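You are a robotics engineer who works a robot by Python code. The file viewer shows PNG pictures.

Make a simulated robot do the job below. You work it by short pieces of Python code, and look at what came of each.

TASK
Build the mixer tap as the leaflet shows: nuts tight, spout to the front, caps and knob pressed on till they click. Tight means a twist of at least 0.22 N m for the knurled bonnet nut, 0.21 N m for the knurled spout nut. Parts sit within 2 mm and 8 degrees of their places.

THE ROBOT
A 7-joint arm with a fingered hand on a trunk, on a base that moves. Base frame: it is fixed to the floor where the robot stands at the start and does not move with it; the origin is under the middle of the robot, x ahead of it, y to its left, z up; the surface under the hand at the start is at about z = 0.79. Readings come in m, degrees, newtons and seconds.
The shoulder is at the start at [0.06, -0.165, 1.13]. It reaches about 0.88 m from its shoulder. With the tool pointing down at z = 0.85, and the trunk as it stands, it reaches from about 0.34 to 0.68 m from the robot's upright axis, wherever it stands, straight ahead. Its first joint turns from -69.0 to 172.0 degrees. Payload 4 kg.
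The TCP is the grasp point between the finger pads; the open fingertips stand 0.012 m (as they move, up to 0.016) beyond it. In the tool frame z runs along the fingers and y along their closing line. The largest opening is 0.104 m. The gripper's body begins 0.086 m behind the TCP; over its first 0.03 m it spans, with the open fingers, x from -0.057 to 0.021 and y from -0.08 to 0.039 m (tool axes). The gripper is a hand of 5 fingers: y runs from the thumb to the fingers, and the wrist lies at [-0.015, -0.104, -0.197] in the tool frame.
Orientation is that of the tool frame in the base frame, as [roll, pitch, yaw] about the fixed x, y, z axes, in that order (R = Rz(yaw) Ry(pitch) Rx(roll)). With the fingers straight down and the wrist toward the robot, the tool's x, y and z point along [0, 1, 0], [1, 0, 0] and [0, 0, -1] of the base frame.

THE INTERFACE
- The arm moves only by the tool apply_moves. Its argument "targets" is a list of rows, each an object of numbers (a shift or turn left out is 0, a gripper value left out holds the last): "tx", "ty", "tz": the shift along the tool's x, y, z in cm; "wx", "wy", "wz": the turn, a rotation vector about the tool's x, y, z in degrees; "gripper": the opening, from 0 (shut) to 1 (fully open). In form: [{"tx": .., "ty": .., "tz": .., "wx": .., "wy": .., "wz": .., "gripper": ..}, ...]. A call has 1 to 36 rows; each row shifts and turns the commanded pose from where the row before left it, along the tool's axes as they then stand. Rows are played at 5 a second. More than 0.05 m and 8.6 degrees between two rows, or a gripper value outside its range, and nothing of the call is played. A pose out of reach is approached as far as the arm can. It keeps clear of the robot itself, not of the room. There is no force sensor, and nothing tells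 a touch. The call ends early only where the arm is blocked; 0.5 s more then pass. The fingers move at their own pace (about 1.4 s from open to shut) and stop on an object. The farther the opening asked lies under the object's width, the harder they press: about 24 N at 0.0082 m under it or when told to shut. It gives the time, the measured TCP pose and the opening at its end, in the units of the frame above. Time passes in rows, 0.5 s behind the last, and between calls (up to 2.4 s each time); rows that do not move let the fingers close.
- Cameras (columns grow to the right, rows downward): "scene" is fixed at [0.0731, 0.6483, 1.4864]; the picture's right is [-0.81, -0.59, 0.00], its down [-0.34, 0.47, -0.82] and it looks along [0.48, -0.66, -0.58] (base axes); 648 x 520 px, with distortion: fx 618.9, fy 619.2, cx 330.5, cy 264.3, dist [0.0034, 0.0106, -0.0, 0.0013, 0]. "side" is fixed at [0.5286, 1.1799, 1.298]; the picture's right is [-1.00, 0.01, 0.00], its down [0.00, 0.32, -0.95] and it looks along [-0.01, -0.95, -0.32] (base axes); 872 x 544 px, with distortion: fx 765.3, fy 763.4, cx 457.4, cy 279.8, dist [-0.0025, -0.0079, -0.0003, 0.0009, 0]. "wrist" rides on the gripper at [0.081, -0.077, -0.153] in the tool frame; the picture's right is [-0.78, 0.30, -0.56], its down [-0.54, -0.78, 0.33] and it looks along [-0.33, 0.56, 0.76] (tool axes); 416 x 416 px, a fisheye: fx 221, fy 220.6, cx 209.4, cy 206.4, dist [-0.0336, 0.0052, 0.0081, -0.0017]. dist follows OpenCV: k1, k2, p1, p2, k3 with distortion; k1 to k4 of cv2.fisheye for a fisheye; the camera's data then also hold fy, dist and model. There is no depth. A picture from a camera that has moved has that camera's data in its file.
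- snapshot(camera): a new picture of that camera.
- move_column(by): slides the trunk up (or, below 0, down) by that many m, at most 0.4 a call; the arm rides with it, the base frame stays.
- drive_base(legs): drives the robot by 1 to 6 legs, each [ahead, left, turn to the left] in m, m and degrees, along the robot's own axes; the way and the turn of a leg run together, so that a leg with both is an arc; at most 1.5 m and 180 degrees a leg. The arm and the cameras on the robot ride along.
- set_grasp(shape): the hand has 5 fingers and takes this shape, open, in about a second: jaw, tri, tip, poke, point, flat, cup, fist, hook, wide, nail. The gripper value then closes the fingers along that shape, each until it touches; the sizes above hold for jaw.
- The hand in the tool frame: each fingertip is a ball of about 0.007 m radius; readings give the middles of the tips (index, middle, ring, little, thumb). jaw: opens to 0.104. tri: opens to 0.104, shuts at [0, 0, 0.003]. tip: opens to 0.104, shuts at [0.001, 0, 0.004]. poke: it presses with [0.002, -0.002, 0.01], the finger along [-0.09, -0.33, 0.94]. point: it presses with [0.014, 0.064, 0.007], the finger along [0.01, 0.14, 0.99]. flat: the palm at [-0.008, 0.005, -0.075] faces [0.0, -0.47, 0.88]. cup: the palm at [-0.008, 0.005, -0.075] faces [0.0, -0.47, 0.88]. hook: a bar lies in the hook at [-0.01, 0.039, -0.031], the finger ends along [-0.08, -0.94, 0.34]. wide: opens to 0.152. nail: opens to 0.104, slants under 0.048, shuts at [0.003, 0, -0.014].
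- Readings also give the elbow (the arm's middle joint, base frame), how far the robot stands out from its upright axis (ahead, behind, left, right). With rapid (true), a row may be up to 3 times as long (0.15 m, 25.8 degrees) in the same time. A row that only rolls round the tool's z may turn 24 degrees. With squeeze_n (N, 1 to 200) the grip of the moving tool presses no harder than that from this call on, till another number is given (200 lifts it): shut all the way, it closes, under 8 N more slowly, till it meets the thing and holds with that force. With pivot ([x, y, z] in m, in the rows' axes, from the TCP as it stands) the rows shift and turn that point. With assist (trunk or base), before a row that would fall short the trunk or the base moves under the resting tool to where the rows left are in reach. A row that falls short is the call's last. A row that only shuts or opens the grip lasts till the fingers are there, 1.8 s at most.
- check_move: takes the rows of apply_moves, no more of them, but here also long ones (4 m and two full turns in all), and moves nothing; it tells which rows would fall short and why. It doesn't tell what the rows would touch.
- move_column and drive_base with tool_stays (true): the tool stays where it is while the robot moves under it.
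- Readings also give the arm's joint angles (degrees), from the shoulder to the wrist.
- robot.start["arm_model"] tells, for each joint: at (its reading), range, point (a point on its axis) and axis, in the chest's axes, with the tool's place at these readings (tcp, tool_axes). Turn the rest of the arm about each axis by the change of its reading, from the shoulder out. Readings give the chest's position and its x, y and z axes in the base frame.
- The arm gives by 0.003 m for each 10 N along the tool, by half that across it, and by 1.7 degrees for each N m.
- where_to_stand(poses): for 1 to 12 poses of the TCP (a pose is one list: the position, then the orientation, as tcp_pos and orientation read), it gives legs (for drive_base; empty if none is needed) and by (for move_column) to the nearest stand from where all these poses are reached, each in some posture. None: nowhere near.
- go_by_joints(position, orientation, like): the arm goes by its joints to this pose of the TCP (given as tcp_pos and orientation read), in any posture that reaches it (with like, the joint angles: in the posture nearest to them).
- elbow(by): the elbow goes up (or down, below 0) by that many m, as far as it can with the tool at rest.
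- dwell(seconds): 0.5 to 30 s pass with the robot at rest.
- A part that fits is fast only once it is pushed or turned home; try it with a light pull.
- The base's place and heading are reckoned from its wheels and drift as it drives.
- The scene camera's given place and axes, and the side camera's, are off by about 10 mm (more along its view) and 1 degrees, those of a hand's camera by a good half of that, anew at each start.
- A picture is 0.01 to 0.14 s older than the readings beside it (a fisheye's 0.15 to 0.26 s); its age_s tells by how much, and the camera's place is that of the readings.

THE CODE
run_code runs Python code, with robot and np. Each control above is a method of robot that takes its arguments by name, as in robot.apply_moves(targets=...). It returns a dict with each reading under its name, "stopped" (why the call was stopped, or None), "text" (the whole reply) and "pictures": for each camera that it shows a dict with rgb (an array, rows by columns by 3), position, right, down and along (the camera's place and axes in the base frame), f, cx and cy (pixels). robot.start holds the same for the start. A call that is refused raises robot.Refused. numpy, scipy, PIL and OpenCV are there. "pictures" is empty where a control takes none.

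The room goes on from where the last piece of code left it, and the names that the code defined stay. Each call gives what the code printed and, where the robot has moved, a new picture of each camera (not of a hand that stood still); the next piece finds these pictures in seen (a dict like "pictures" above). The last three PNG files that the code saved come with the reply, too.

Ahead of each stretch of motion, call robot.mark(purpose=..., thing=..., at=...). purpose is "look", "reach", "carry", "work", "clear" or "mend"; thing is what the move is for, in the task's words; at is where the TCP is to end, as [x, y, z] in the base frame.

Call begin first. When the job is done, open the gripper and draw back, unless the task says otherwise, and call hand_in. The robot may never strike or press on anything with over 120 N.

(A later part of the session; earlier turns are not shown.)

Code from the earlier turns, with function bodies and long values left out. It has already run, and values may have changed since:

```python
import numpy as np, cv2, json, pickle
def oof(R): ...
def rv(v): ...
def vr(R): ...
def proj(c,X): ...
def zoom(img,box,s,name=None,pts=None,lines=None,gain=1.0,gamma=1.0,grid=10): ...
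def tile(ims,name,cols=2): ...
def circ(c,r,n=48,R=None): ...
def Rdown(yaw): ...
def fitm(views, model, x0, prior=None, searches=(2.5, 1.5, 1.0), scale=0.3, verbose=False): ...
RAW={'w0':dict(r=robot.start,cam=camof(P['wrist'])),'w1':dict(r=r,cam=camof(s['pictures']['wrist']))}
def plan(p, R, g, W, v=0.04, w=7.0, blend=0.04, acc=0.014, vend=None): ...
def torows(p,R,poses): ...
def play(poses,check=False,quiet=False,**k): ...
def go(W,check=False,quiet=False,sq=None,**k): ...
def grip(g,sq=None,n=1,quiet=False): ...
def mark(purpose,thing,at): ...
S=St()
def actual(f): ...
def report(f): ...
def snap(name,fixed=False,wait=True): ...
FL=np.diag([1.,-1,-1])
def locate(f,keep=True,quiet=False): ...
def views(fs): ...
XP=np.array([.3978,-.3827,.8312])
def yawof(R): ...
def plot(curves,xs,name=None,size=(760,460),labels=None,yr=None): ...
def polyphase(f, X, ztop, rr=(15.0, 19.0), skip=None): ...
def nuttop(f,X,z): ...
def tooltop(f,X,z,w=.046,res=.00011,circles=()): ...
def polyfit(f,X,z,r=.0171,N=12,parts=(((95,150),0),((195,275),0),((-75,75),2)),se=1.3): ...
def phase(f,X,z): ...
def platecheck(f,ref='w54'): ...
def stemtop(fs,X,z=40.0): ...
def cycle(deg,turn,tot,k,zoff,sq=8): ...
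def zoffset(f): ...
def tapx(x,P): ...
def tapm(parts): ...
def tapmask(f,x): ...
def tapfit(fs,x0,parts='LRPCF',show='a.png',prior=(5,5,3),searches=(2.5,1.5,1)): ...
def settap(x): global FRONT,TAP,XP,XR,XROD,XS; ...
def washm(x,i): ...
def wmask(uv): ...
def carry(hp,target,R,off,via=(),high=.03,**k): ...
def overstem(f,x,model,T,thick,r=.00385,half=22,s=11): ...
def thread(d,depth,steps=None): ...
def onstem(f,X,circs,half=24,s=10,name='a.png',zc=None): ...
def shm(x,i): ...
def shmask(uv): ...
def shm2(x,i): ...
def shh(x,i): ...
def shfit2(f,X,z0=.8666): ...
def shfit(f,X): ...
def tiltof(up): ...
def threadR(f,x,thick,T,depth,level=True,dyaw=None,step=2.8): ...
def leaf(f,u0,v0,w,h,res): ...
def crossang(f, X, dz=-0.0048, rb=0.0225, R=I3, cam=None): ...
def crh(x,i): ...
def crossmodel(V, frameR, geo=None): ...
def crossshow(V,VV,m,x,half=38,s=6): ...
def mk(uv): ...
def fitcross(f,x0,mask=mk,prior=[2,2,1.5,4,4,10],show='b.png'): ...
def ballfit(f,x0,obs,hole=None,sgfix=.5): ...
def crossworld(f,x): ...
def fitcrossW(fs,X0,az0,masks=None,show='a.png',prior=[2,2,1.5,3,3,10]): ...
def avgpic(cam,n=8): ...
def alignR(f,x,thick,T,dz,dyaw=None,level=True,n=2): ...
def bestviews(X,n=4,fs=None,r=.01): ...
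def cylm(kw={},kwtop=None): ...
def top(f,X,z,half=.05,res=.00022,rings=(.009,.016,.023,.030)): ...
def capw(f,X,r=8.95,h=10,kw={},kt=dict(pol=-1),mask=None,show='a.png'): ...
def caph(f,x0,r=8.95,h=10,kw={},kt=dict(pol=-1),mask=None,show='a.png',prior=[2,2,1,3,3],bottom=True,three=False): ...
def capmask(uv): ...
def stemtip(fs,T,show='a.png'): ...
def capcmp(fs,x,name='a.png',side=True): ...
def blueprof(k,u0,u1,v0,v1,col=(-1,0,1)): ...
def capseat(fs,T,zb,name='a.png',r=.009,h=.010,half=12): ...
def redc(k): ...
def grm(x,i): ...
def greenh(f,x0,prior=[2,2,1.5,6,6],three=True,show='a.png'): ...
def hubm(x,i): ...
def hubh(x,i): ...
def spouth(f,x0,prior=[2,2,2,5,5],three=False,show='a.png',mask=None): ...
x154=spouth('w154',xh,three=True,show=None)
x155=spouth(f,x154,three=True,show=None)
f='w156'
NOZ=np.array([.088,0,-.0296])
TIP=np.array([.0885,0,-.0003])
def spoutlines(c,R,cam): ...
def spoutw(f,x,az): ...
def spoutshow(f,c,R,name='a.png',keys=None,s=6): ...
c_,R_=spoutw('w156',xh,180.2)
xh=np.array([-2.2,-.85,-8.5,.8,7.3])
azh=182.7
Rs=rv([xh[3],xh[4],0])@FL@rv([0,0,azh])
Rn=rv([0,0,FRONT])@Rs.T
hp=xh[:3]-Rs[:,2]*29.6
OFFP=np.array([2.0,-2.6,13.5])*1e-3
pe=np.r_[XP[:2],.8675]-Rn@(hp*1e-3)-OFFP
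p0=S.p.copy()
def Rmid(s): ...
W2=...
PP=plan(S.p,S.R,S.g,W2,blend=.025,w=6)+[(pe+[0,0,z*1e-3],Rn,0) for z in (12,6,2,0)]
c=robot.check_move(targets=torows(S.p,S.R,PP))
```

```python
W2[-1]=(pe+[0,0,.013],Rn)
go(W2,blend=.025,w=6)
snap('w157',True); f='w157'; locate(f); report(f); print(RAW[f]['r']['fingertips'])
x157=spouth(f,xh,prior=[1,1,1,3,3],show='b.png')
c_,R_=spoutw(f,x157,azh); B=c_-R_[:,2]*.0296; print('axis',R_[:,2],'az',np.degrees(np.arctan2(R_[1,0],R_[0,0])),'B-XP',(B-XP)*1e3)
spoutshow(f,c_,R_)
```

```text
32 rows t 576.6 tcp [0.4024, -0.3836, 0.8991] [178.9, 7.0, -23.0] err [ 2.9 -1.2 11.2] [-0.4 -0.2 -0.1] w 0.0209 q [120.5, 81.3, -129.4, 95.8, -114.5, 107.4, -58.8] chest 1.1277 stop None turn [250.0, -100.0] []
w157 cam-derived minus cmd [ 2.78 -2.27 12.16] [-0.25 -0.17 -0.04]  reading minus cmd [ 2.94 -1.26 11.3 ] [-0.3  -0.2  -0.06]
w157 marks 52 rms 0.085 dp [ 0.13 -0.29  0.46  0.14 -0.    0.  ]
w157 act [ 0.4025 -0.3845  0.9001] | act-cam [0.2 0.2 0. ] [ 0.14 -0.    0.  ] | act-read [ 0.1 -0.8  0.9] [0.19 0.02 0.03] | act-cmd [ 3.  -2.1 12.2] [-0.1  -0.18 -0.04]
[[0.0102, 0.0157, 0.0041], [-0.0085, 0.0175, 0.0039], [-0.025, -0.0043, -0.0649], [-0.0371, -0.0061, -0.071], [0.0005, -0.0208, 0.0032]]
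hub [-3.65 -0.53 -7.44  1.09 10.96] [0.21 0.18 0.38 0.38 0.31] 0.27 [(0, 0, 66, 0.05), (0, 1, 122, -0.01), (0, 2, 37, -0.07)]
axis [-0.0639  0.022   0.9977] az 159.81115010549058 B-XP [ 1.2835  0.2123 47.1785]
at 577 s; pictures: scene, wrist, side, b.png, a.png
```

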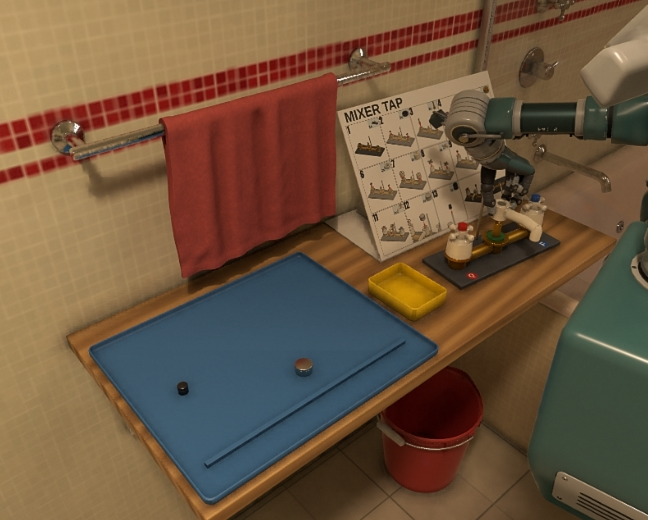

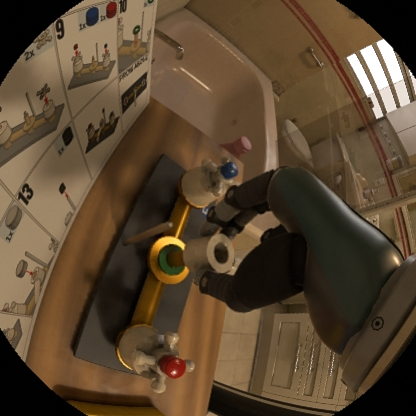

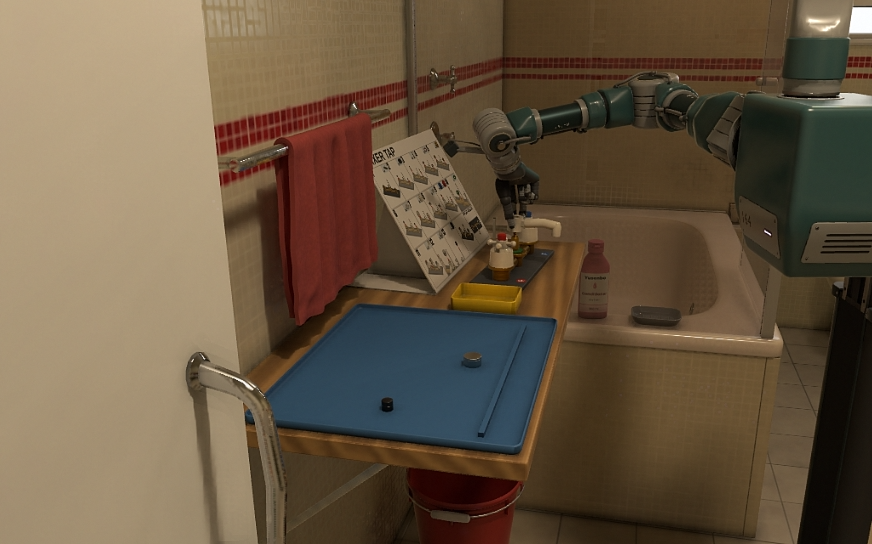

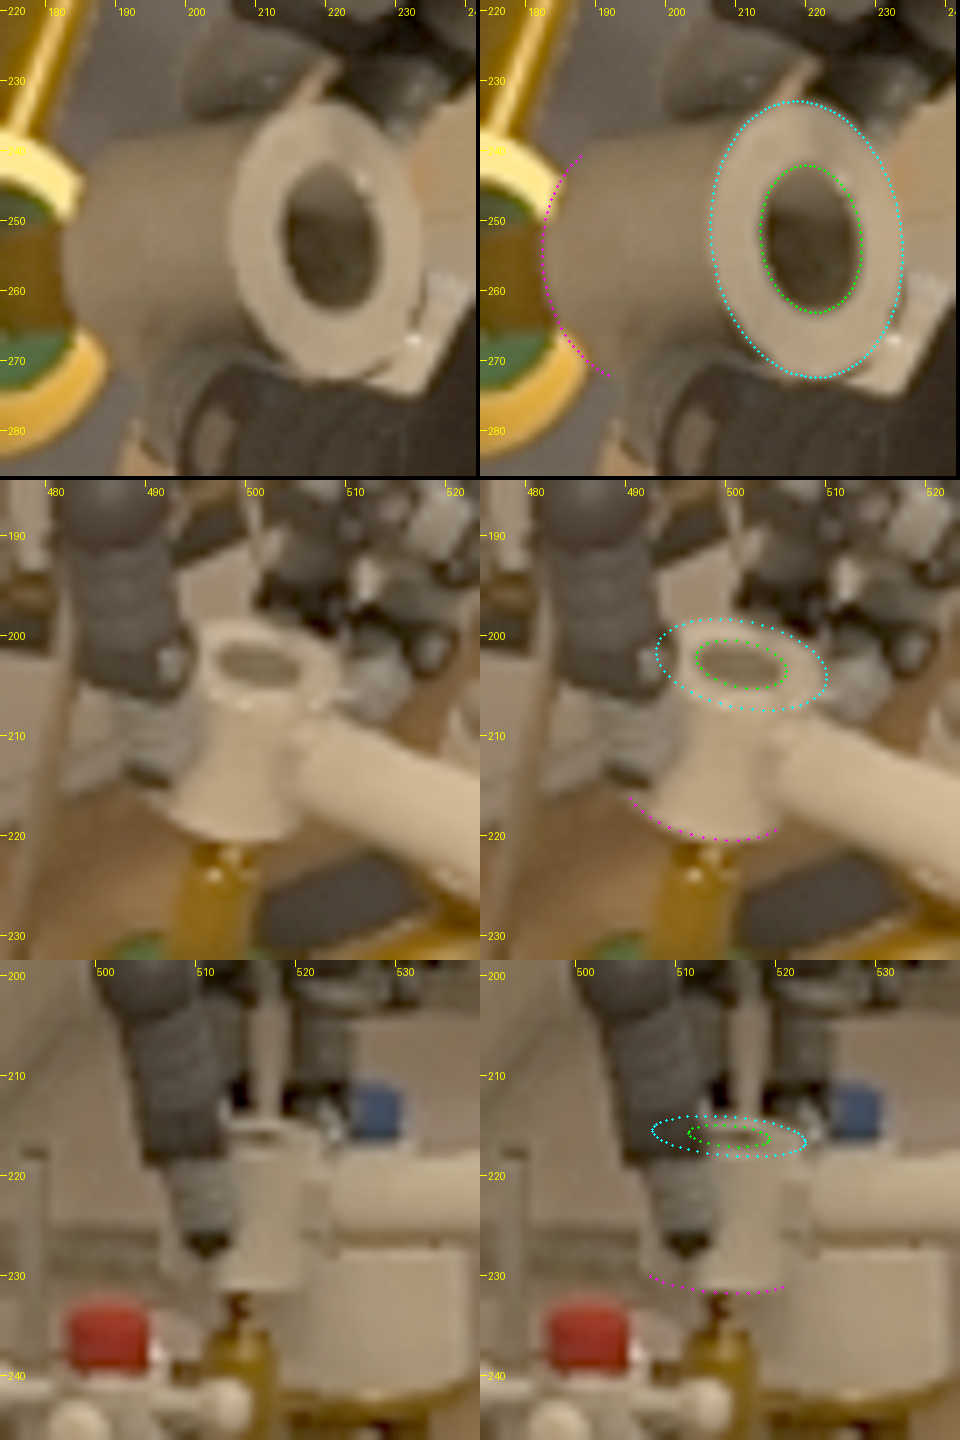

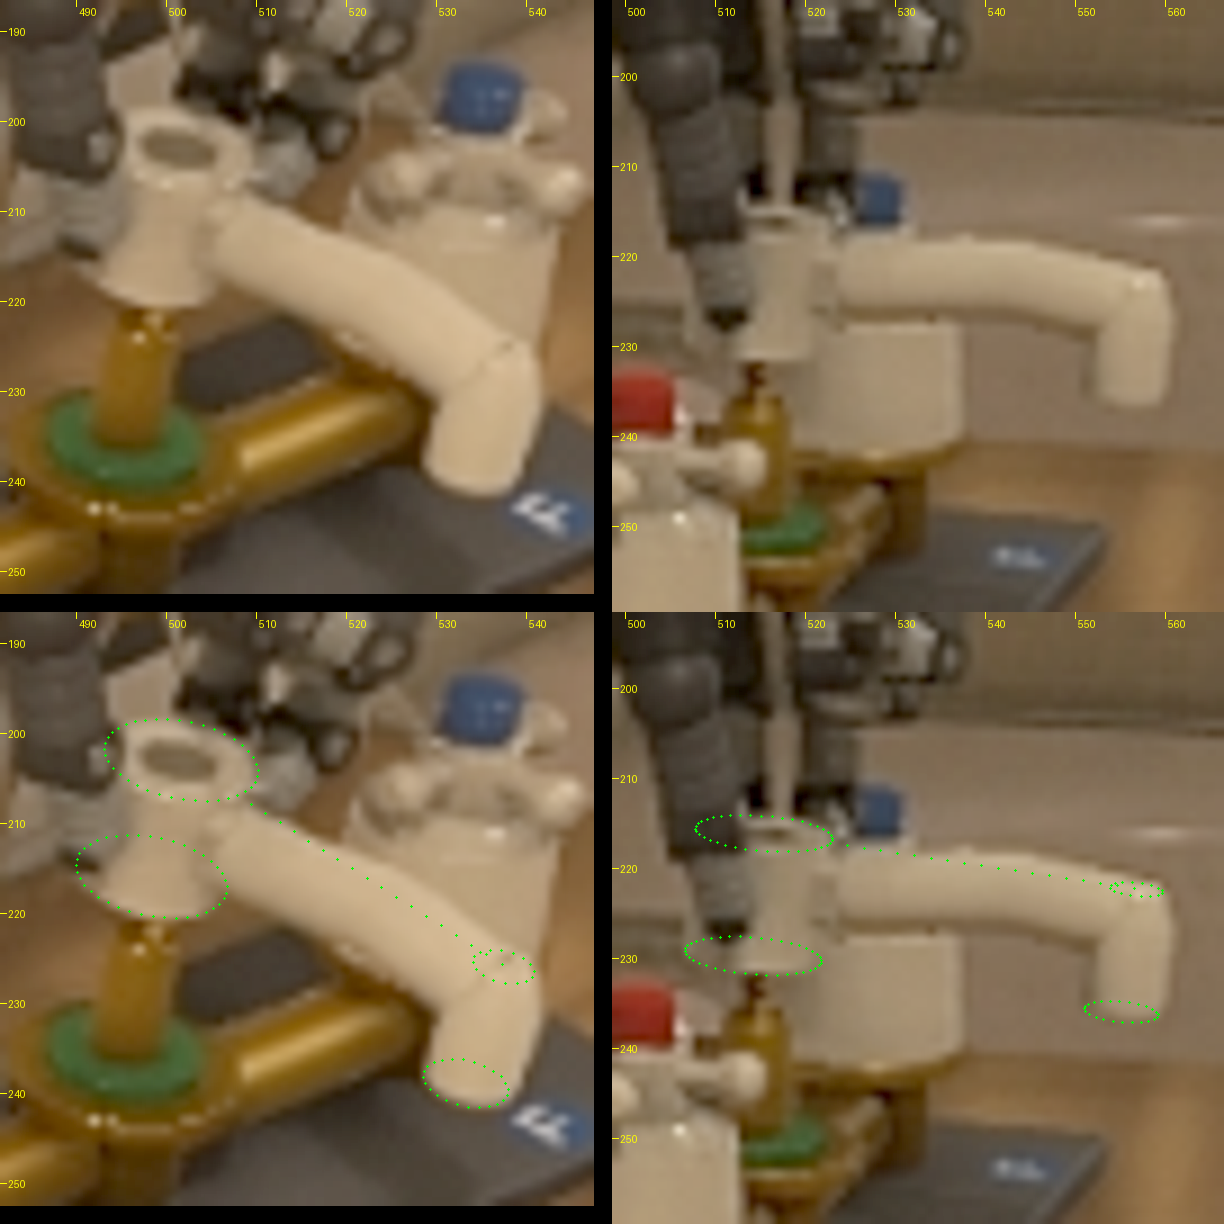

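```python
xu=x157.copy(); xu[4]+=.2
mark('carry','spout',[.402,-.384,.888])
alignR(f,xu,.0296,XP,12.0,0,n=4)
snap('w158',True); f='w158'; locate(f); report(f)
x158=spouth(f,x157,prior=[1,1,1,3,3],show='b.png')
c_,R_=spoutw(f,x158,azh); B=c_-R_[:,2]*.0296; print('axis',R_[:,2],'az',np.degrees(np.arctan2(R_[1,0],R_[0,0])),'B-XP',(B-XP)*1e3)
spoutshow(f,c_,R_)
```

```text
shift [  0.0767  -0.6795 -12.0942] turn [1.3413 3.8484 0.    ]
4 rows t 578.4 tcp [0.4015, -0.3852, 0.8898] [179.0, 11.5, -23.2] err [ 2.  -2.1 14. ] [ 0.1  0.1 -0.3] w 0.0209 q [117.9, 78.5, -130.2, 91.9, -111.6, 106.9, -60.9] chest 1.1277 stop None turn [70.0, -100.0] []
w158 cam-derived minus cmd [ 1.44 -3.14 13.5 ] [-0.1   0.13  0.01]  reading minus cmd [ 1.97 -2.08 14.09] [-0.01  0.04  0.06]
w158 marks 44 rms 0.092 dp [ 0.74  0.45 -0.62  0.2  -0.05 -0.06]
w158 act [ 0.402  -0.3853  0.889 ] | act-cam [ 1.   1.  -0.3] [ 0.2  -0.05 -0.06] | act-read [ 0.5 -0.1 -0.9] [ 0.1   0.04 -0.11] | act-cmd [ 2.4 -2.2 13.2] [ 0.09  0.09 -0.05]
hub [-3.47 -0.65 -7.34  0.74 10.64] [0.2  0.17 0.34 0.35 0.29] 0.21 [(0, 0, 66, 0.11), (0, 1, 121, -0.02), (0, 2, 36, -0.09)]
axis [ 0.0154 -0.0015  0.9999] az 159.82927110682323 B-XP [-0.78   -0.0347 36.0581]
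at 579 s; pictures: scene, wrist, side, b.png, a.png
```

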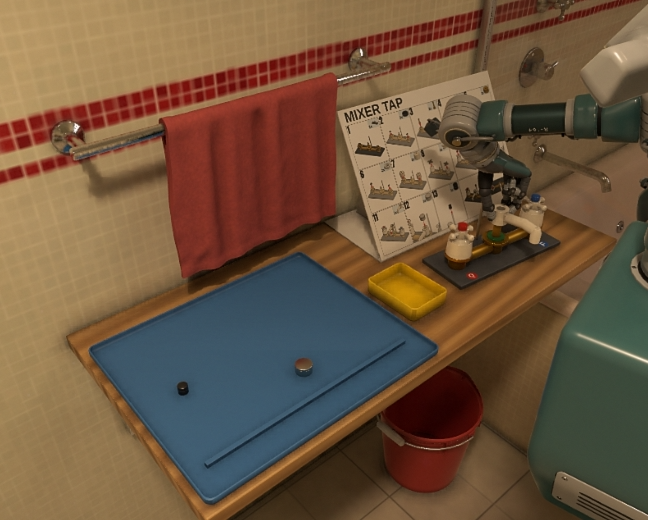

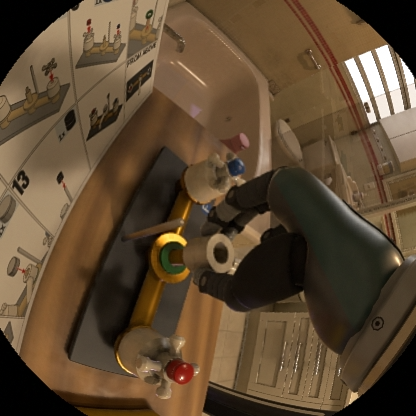

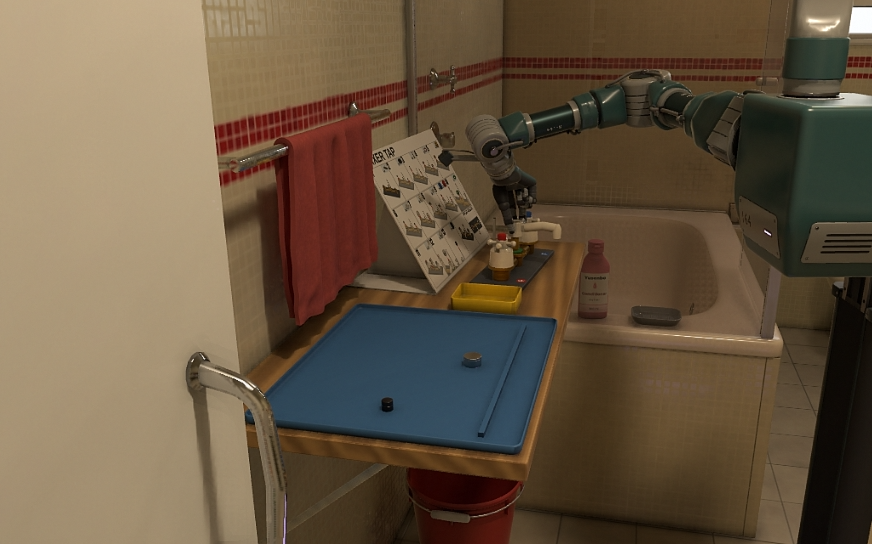

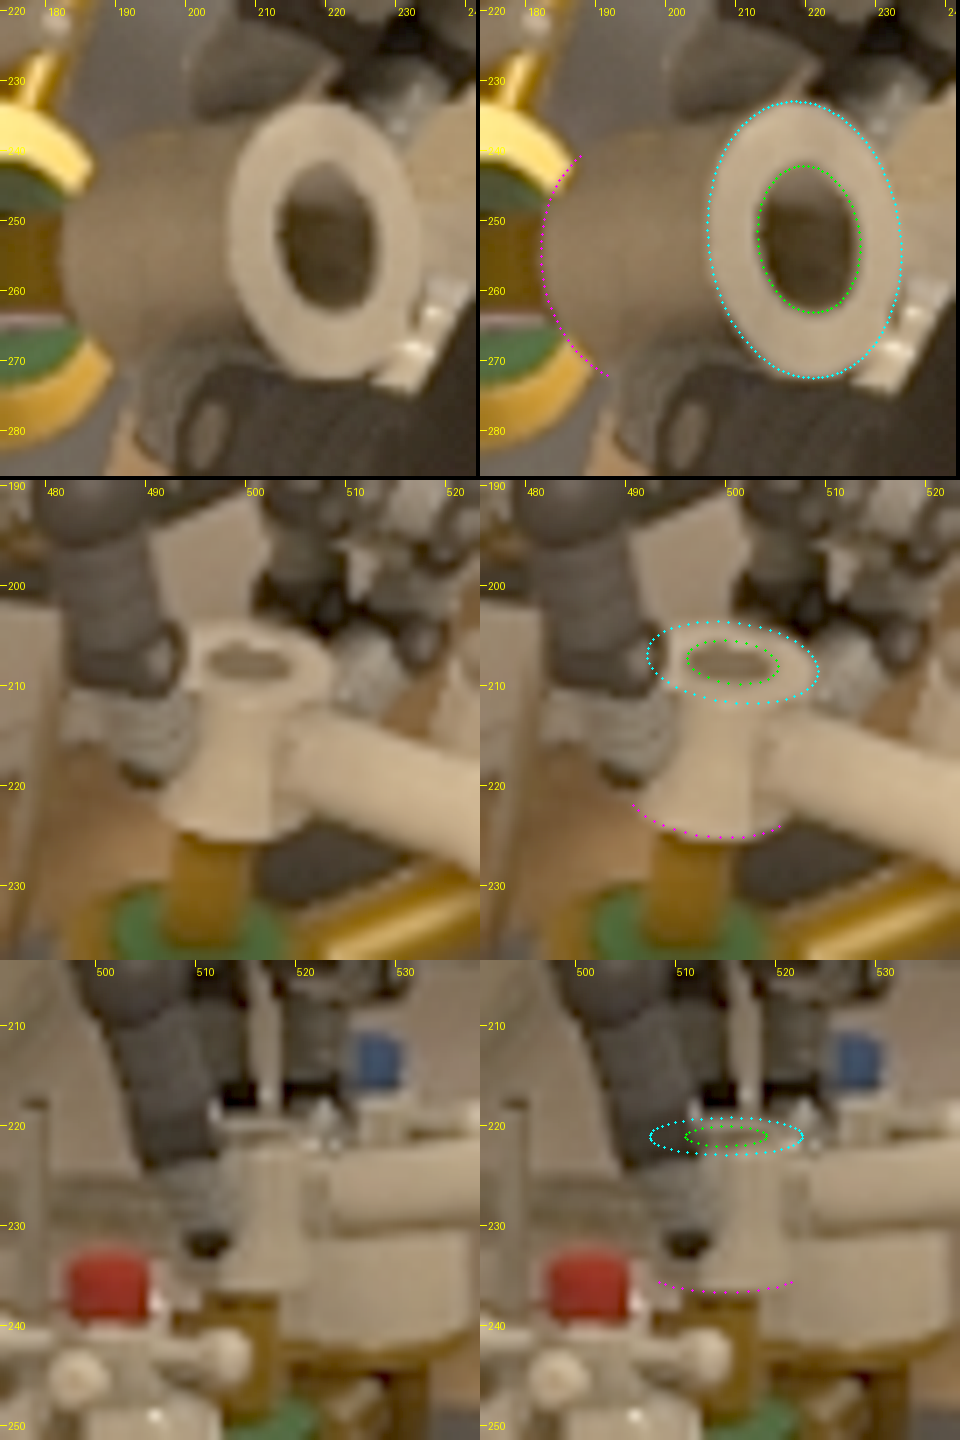

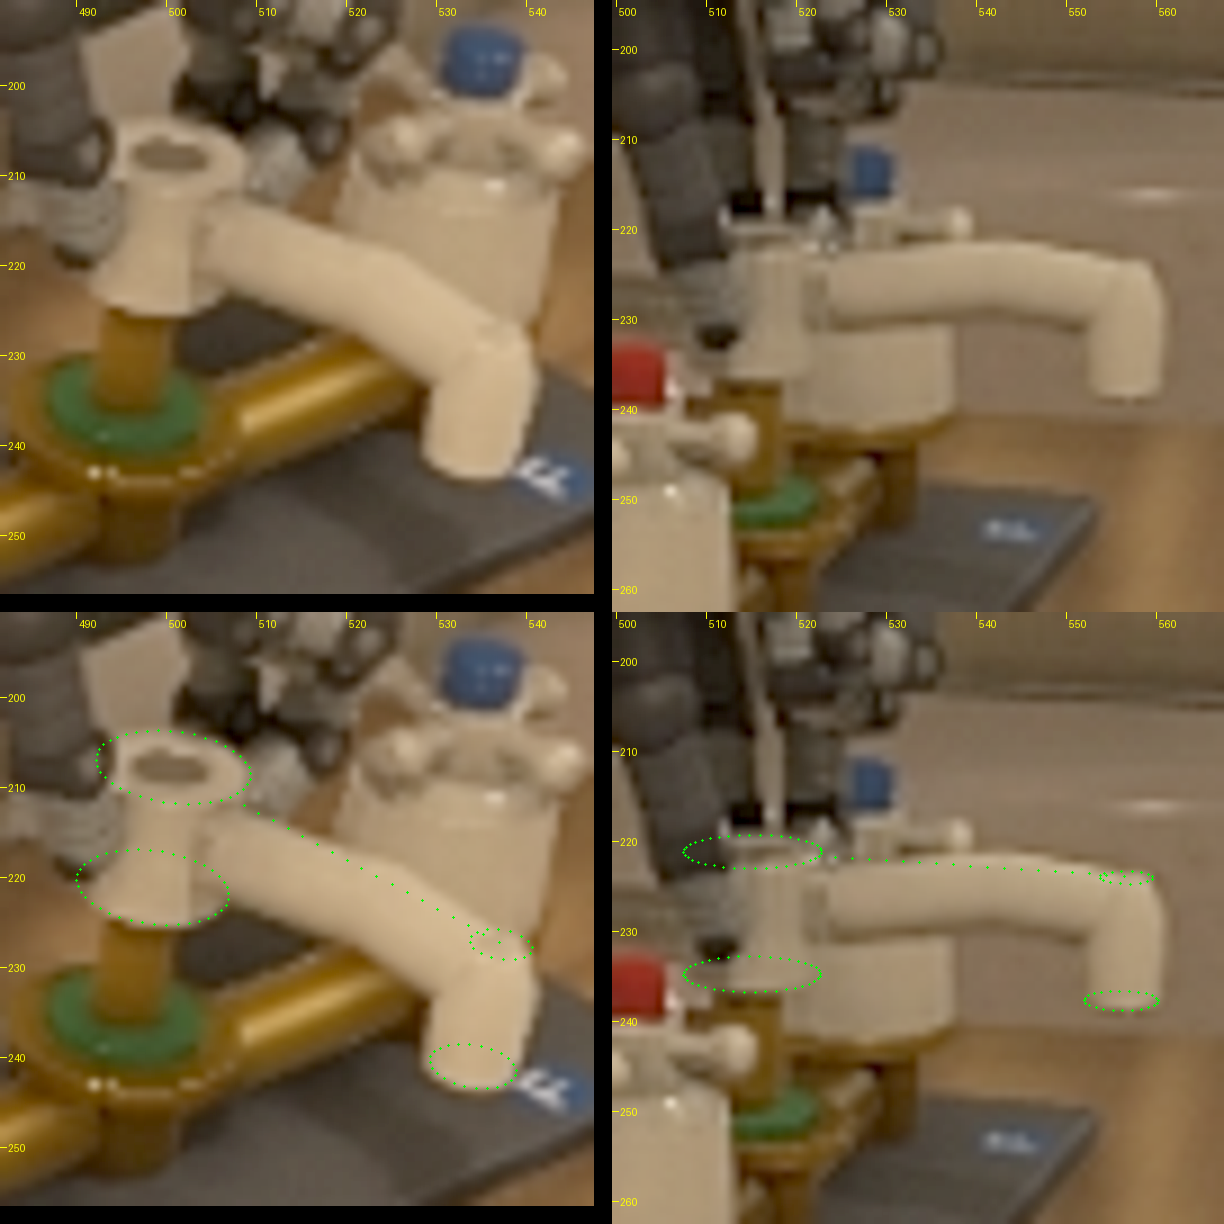

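```python
thread([.3,-.1],15,steps=[2.5,5.5,8.5,12,15])
snap('w159',True); f='w159'; locate(f); report(f)
x159=spouth(f,x158,prior=[1,1,1,3,3],show='b.png')
c_,R_=spoutw(f,x159,azh); B=c_-R_[:,2]*.0296; print('axis',R_[:,2],'az',np.degrees(np.arctan2(R_[1,0],R_[0,0])),'B-XP',(B-XP)*1e3)
spoutshow(f,c_,R_)
```

```text
6 rows t 580.5 tcp [0.4018, -0.3839, 0.8732] [178.9, 11.4, -23.2] err [ 2.  -0.7 12.4] [-0.   0.  -0.2] w 0.0206 q [115.8, 77.8, -130.5, 91.3, -111.2, 104.7, -59.8] chest 1.1277 stop None turn [80.0, -100.0] []
w159 cam-derived minus cmd [ 2.96 -1.83 13.63] [ 0.14  0.12 -0.01]  reading minus cmd [ 1.97 -0.68 12.29] [-0.01  0.04 -0.04]
w159 marks 36 rms 0.114 dp [ 0.73 -0.7   0.09 -0.03 -0.   -0.04]
w159 act [ 0.403  -0.3852  0.8739] | act-cam [ 0.2 -0.1 -0.6] [-0.03 -0.   -0.04] | act-read [ 1.2 -1.3  0.8] [ 0.12  0.07 -0.01] | act-cmd [ 3.2 -2.  13.1] [ 0.11  0.11 -0.05]
hub [-3.44 -0.74 -7.43  0.21 11.14] [0.18 0.16 0.31 0.32 0.28] 0.19 [(0, 0, 66, 0.07), (0, 1, 121, -0.01), (0, 2, 37, -0.0)]
axis [0.0114 0.0101 0.9999] az 159.88586623290735 B-XP [ 0.4643 -0.2222 21.013 ]
at 581 s; pictures: scene, wrist, side, b.png, a.png
```

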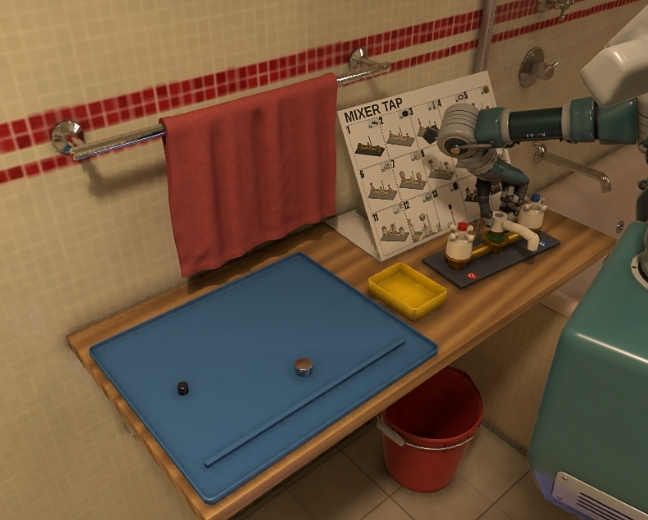

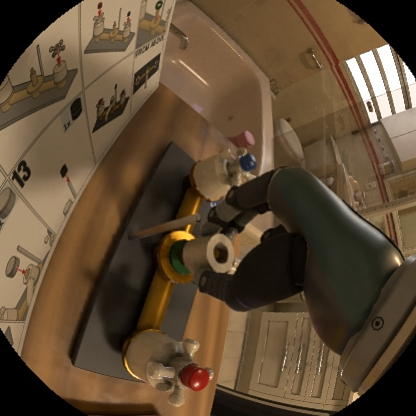

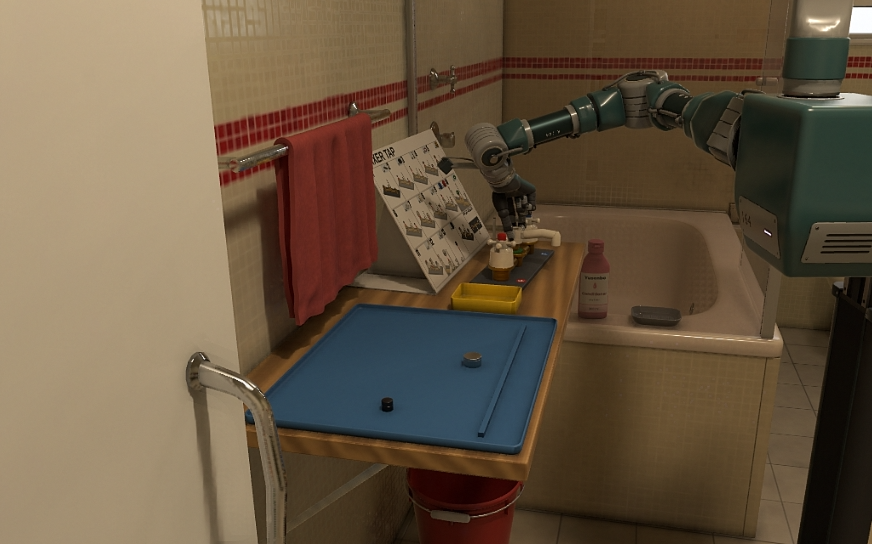

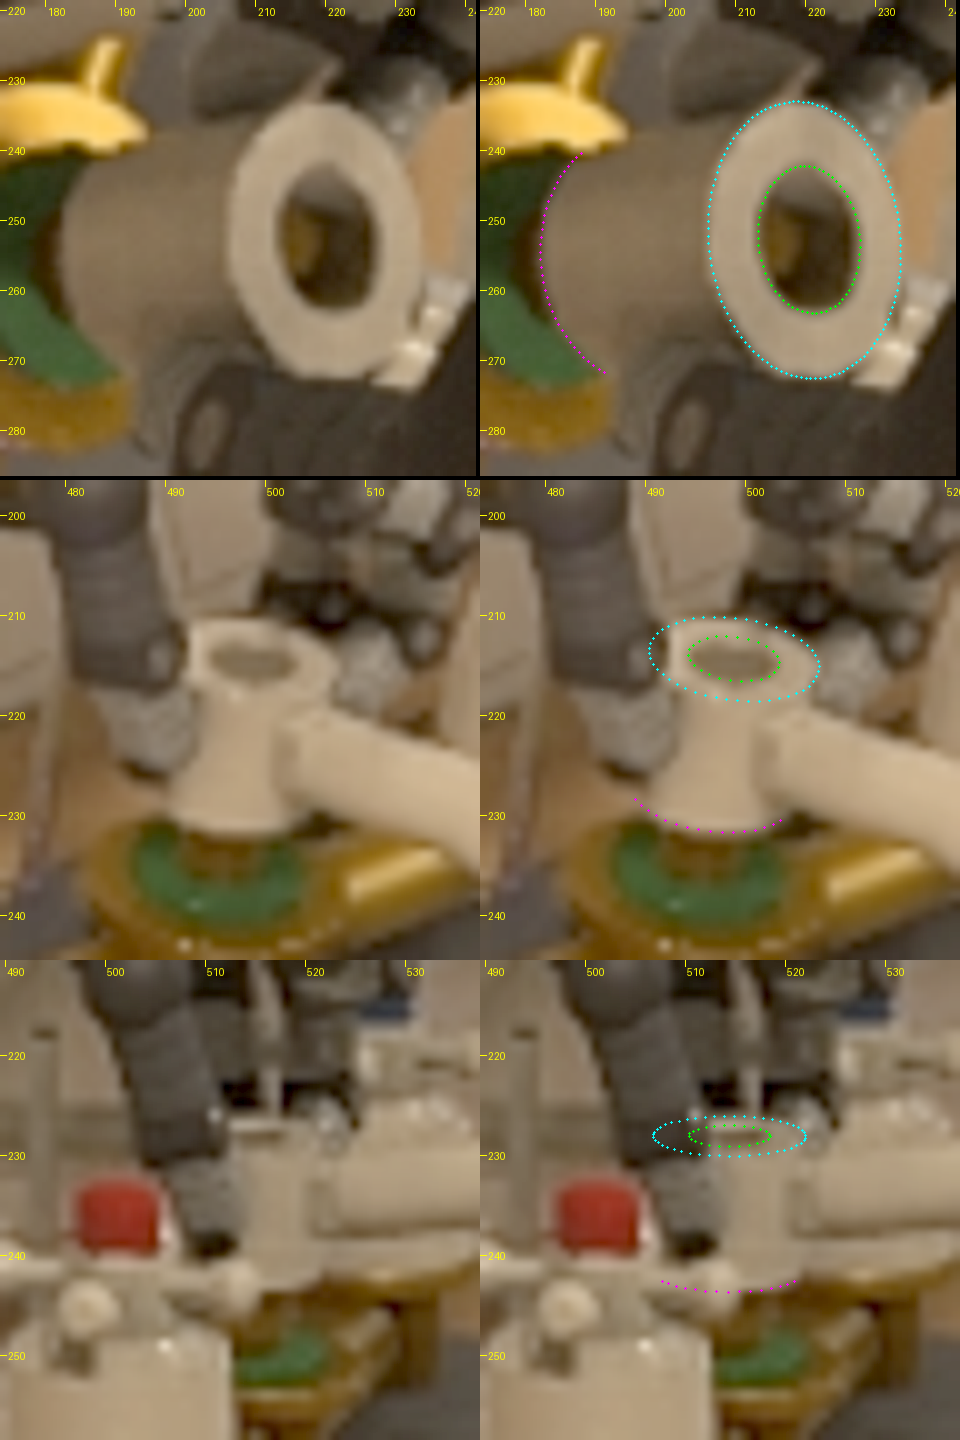

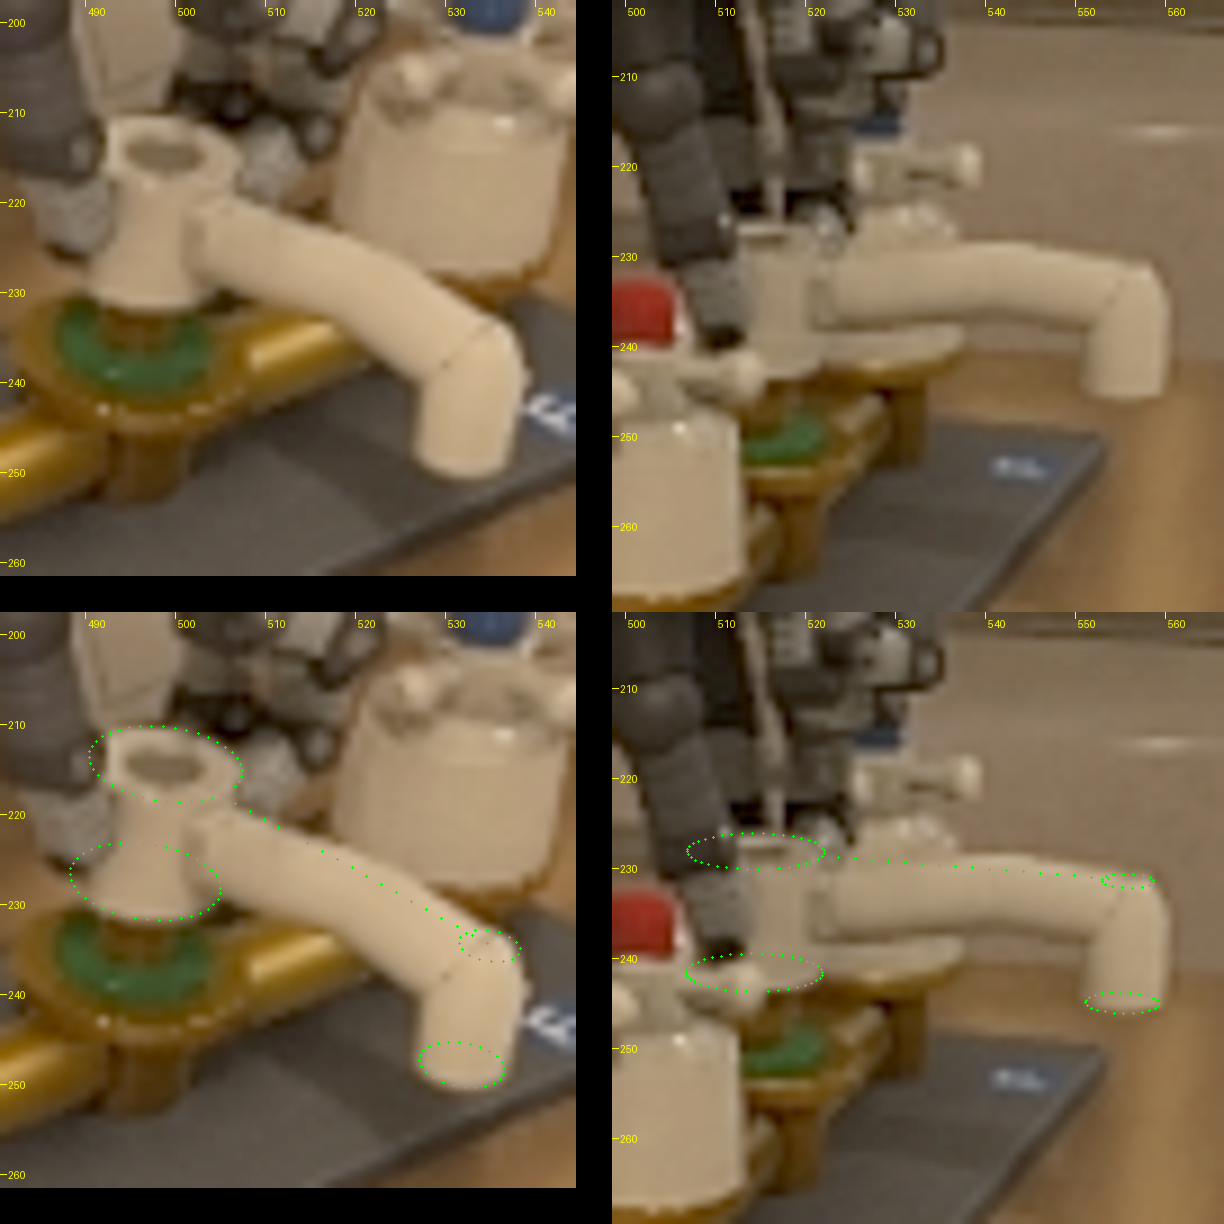

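```python
mark('carry','spout',[.4025,-.385,.856])
p=S.p.copy()
play([(p+np.array(d)*1e-3,S.R,0) for d in [(-.2,.1,-4),(-.3,.1,-9),(-.4,.1,-13.5),(-.4,.1,-16.5),(-.4,.1,-18.2)]])
snap('w160',True); f='w160'; locate(f); report(f)
x160=spouth(f,x159,prior=[1,1,1,3,3],show='b.png')
c_,R_=spoutw(f,x160,azh); B=c_-R_[:,2]*.0296; print('axis',R_[:,2],'az',np.degrees(np.arctan2(R_[1,0],R_[0,0])),'B-XP',(B-XP)*1e3)
spoutshow(f,c_,R_)
```

```text
5 rows t 582.1 tcp [0.4004, -0.3853, 0.8577] [178.7, 11.3, -23.0] err [ 1.  -2.2 15.1] [-0.2  0.  -0. ] w 0.0206 q [109.4, 78.0, -125.7, 90.9, -112.3, 103.5, -59.0] chest 1.1274 stop None turn [100.0, -100.0] []
w160 cam-derived minus cmd [ 2.04 -2.83 15.13] [ 0.01 -0.   -0.01]  reading minus cmd [ 0.87 -2.28 15.09] [-0.01  0.04  0.06]
w160 marks 26 rms 0.078 dp [ 1.61  0.83 -0.27  0.06  0.1  -0.04]
w160 act [ 0.4025 -0.3848  0.8574] | act-cam [ 1.   1.1 -0.3] [ 0.06  0.1  -0.04] | act-read [ 2.2  0.6 -0.3] [ 0.08  0.06 -0.11] | act-cmd [ 3.1 -1.7 14.8] [ 0.07  0.1  -0.05]
hub [-3.33 -0.68 -7.67  0.55 11.33] [0.2  0.18 0.37 0.39 0.31] 0.32 [(0, 0, 54, 0.32), (0, 1, 115, -0.05), (0, 2, 37, -0.0)]
axis [0.0057 0.0066 1.    ] az 159.85312641191757 B-XP [0.2211 0.1129 4.8127]
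at 583 s; pictures: scene, wrist, side, b.png, a.png
```

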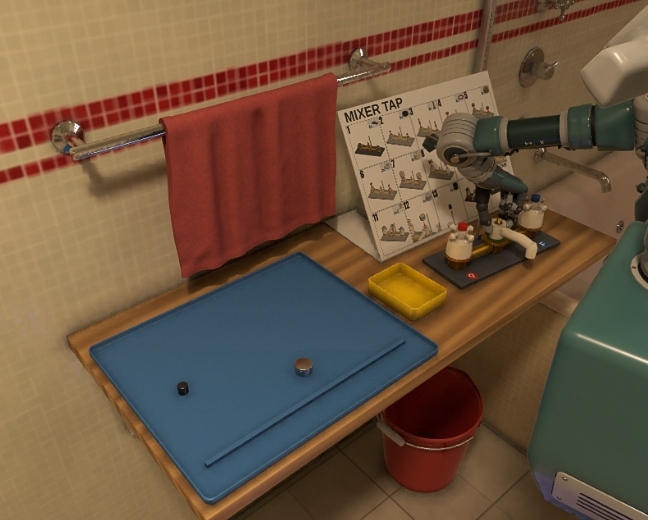

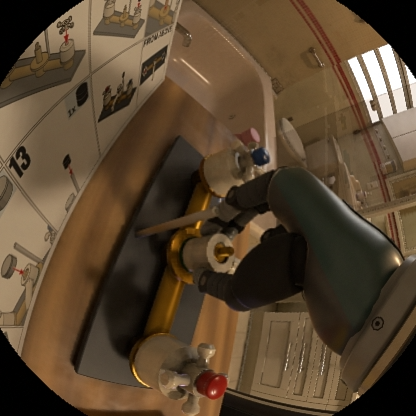

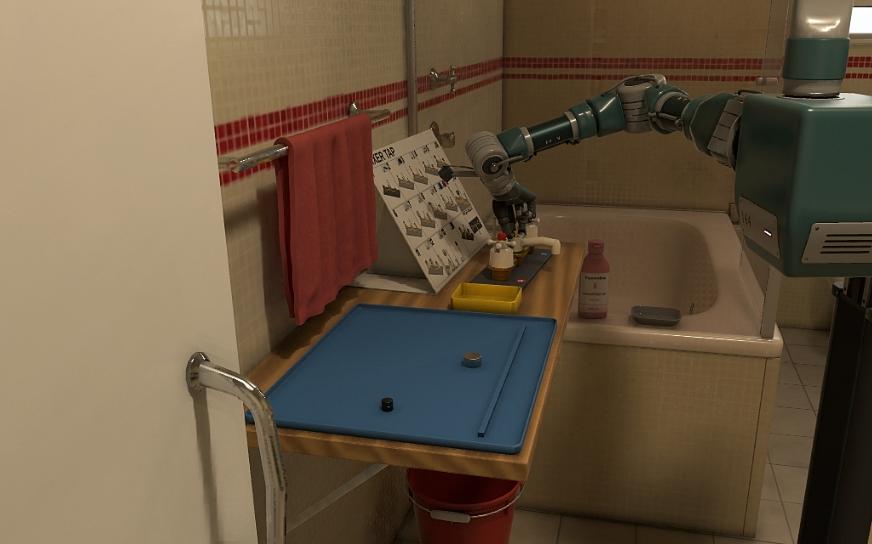

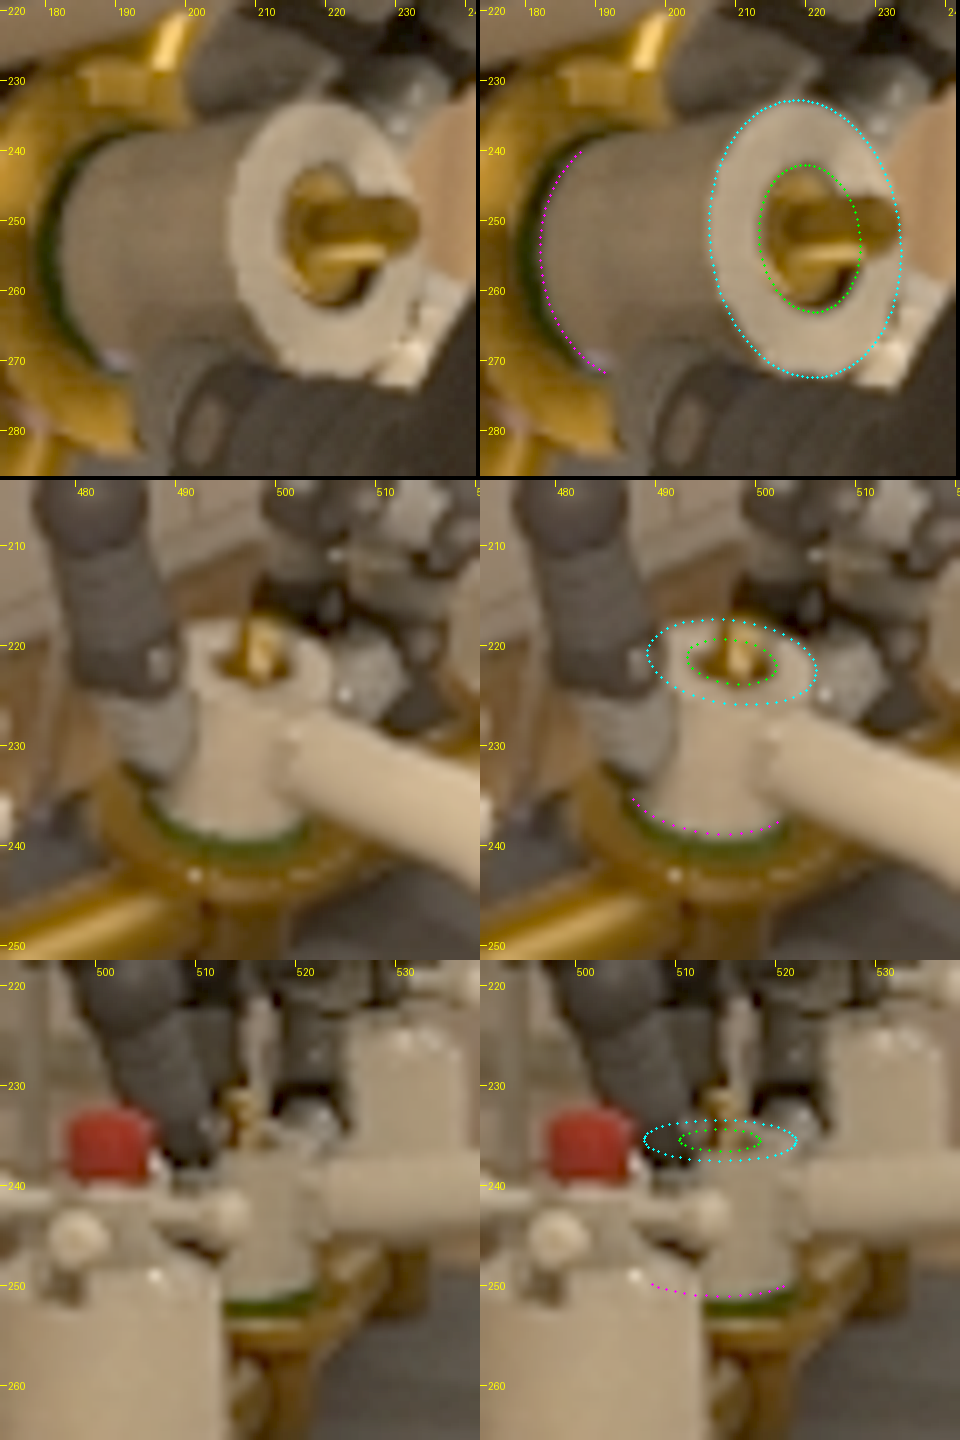

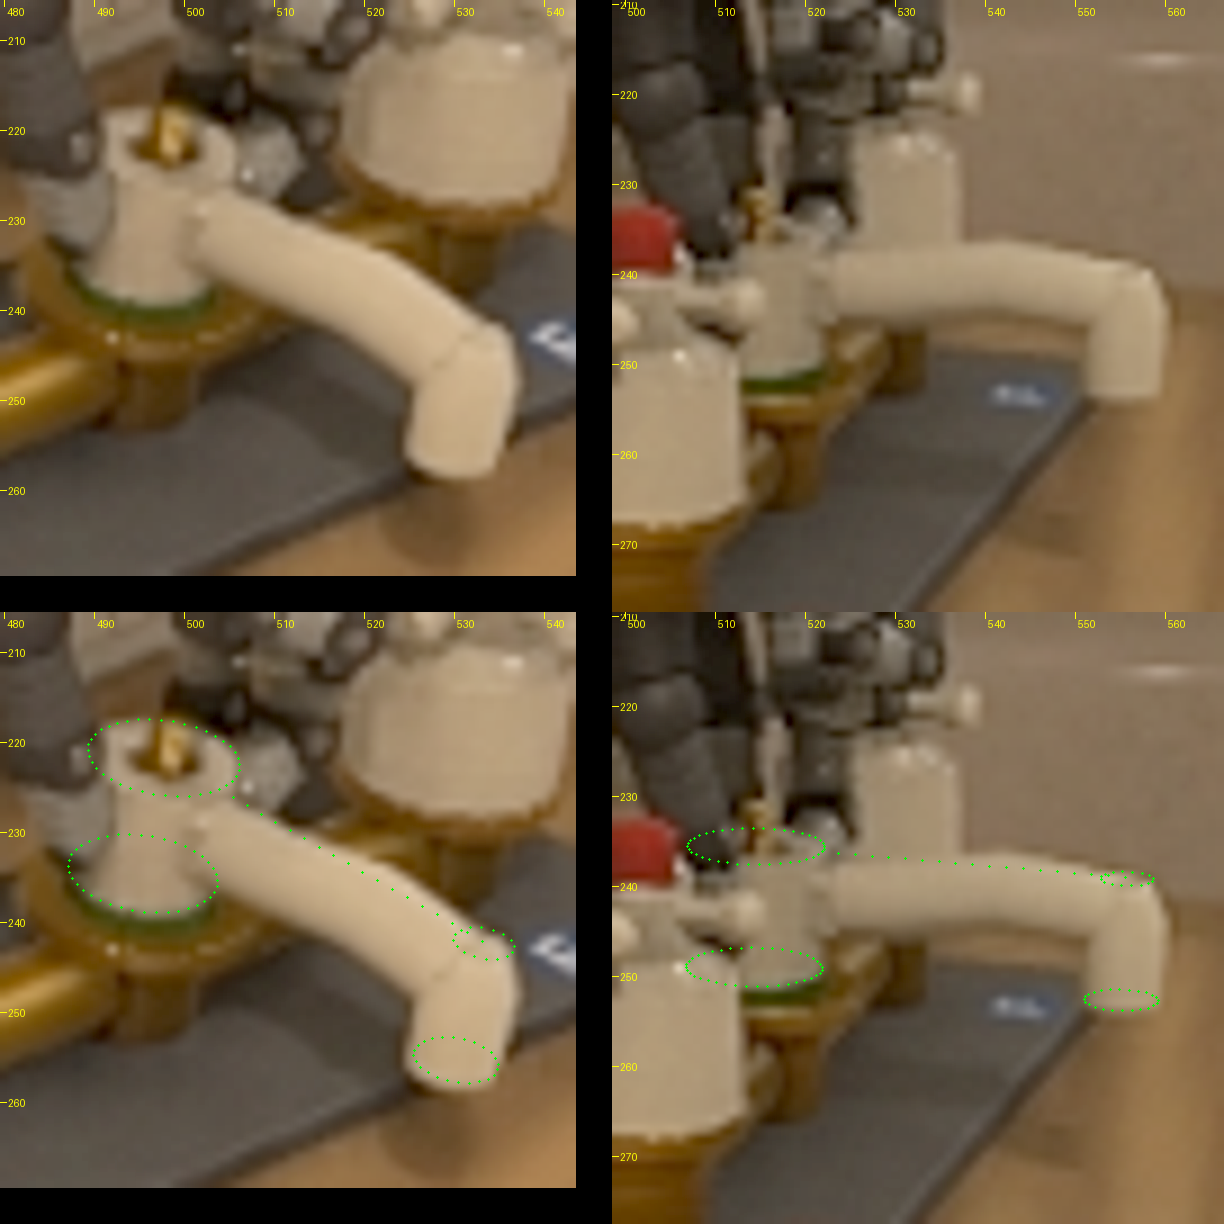

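```python
mark('clear','spout',[.401,-.385,.912])
p=S.p.copy()
play([(p+[0,0,.001],S.R,.3),(p+[0,0,.001],S.R,.37),(p+[0,0,.001],S.R,.37)],squeeze_n=8)
p=S.p.copy(); R0=S.R.copy(); R1=Rdown(-15)
play([(p+np.array(d)*1e-3,R0@rv(s*vr(R0.T@R1)),.37) for d,s in [((0,0,5),0),((0,0,15),.05),((-.5,0,30),.25),((-1,0,45),.6),((-1,0,54),.85),((-1,0,58),1)]])
snap('w161',True); f='w161'; locate(f); report(f)
V=views([f,'scene'+f,'side'+f])
hm=lambda x,i:hubm(list(x)+[16,8.45,29.6],i)
xs,inf=fitm(V,hm,list(XP[:2]*1e3)+[865.5,0,0],prior=[2,2,2,4,4],searches=(2,1.2,1)); print(xs.round(2),inf['sd'].round(2),inf['rms'])
c_=xs[:3]*1e-3; R_=rv([xs[3],xs[4],0])@rv([0,0,FRONT]); spoutshow(f,c_,R_,keys=[f,'scene'+f,'side'+f])
```

```text
3 rows t 584.3 tcp [0.4001, -0.3858, 0.8578] [178.9, 11.5, -22.9] err [ 0.7 -2.7 14.2] [0.  0.1 0.1] w 0.0366 q [109.4, 78.1, -125.7, 90.8, -112.3, 103.5, -59.2] chest 1.1274 stop None turn [100.0, -100.0] []
6 rows t 585.8 tcp [0.4005, -0.3834, 0.9159] [-179.9, -0.1, -15.2] err [ 2.1 -0.3 14.3] [ 0.1 -0.1 -0.2] w 0.0363 q [117.0, 89.1, -119.5, 104.5, -123.2, 105.5, -63.5] chest 1.1267 stop None turn [250.0, -90.0] []
w161 cam-derived minus cmd [ 2.6 -2.1 11.9] [ 0.16 -0.08 -0.01]  reading minus cmd [ 2.17 -0.28 13.89] [ 0.   0.  -0.1]
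w161 marks 76 rms 0.075 dp [ 0.89 -0.17  0.77  0.02  0.06 -0.02]
w161 act [ 0.4017 -0.3845  0.9153] | act-cam [0.7 0.7 1.8] [ 0.02  0.06 -0.02] | act-read [ 1.1 -1.1 -0.2] [ 0.19 -0.03  0.08] | act-cmd [ 3.3 -1.4 13.7] [ 0.19 -0.03 -0.02]
[ 400.05 -383.86  865.93   -1.12   -2.38] [0.09 0.1  0.12 0.38 0.39] 0.33606167302550305
at 586 s; pictures: scene, wrist, side, a.png
```

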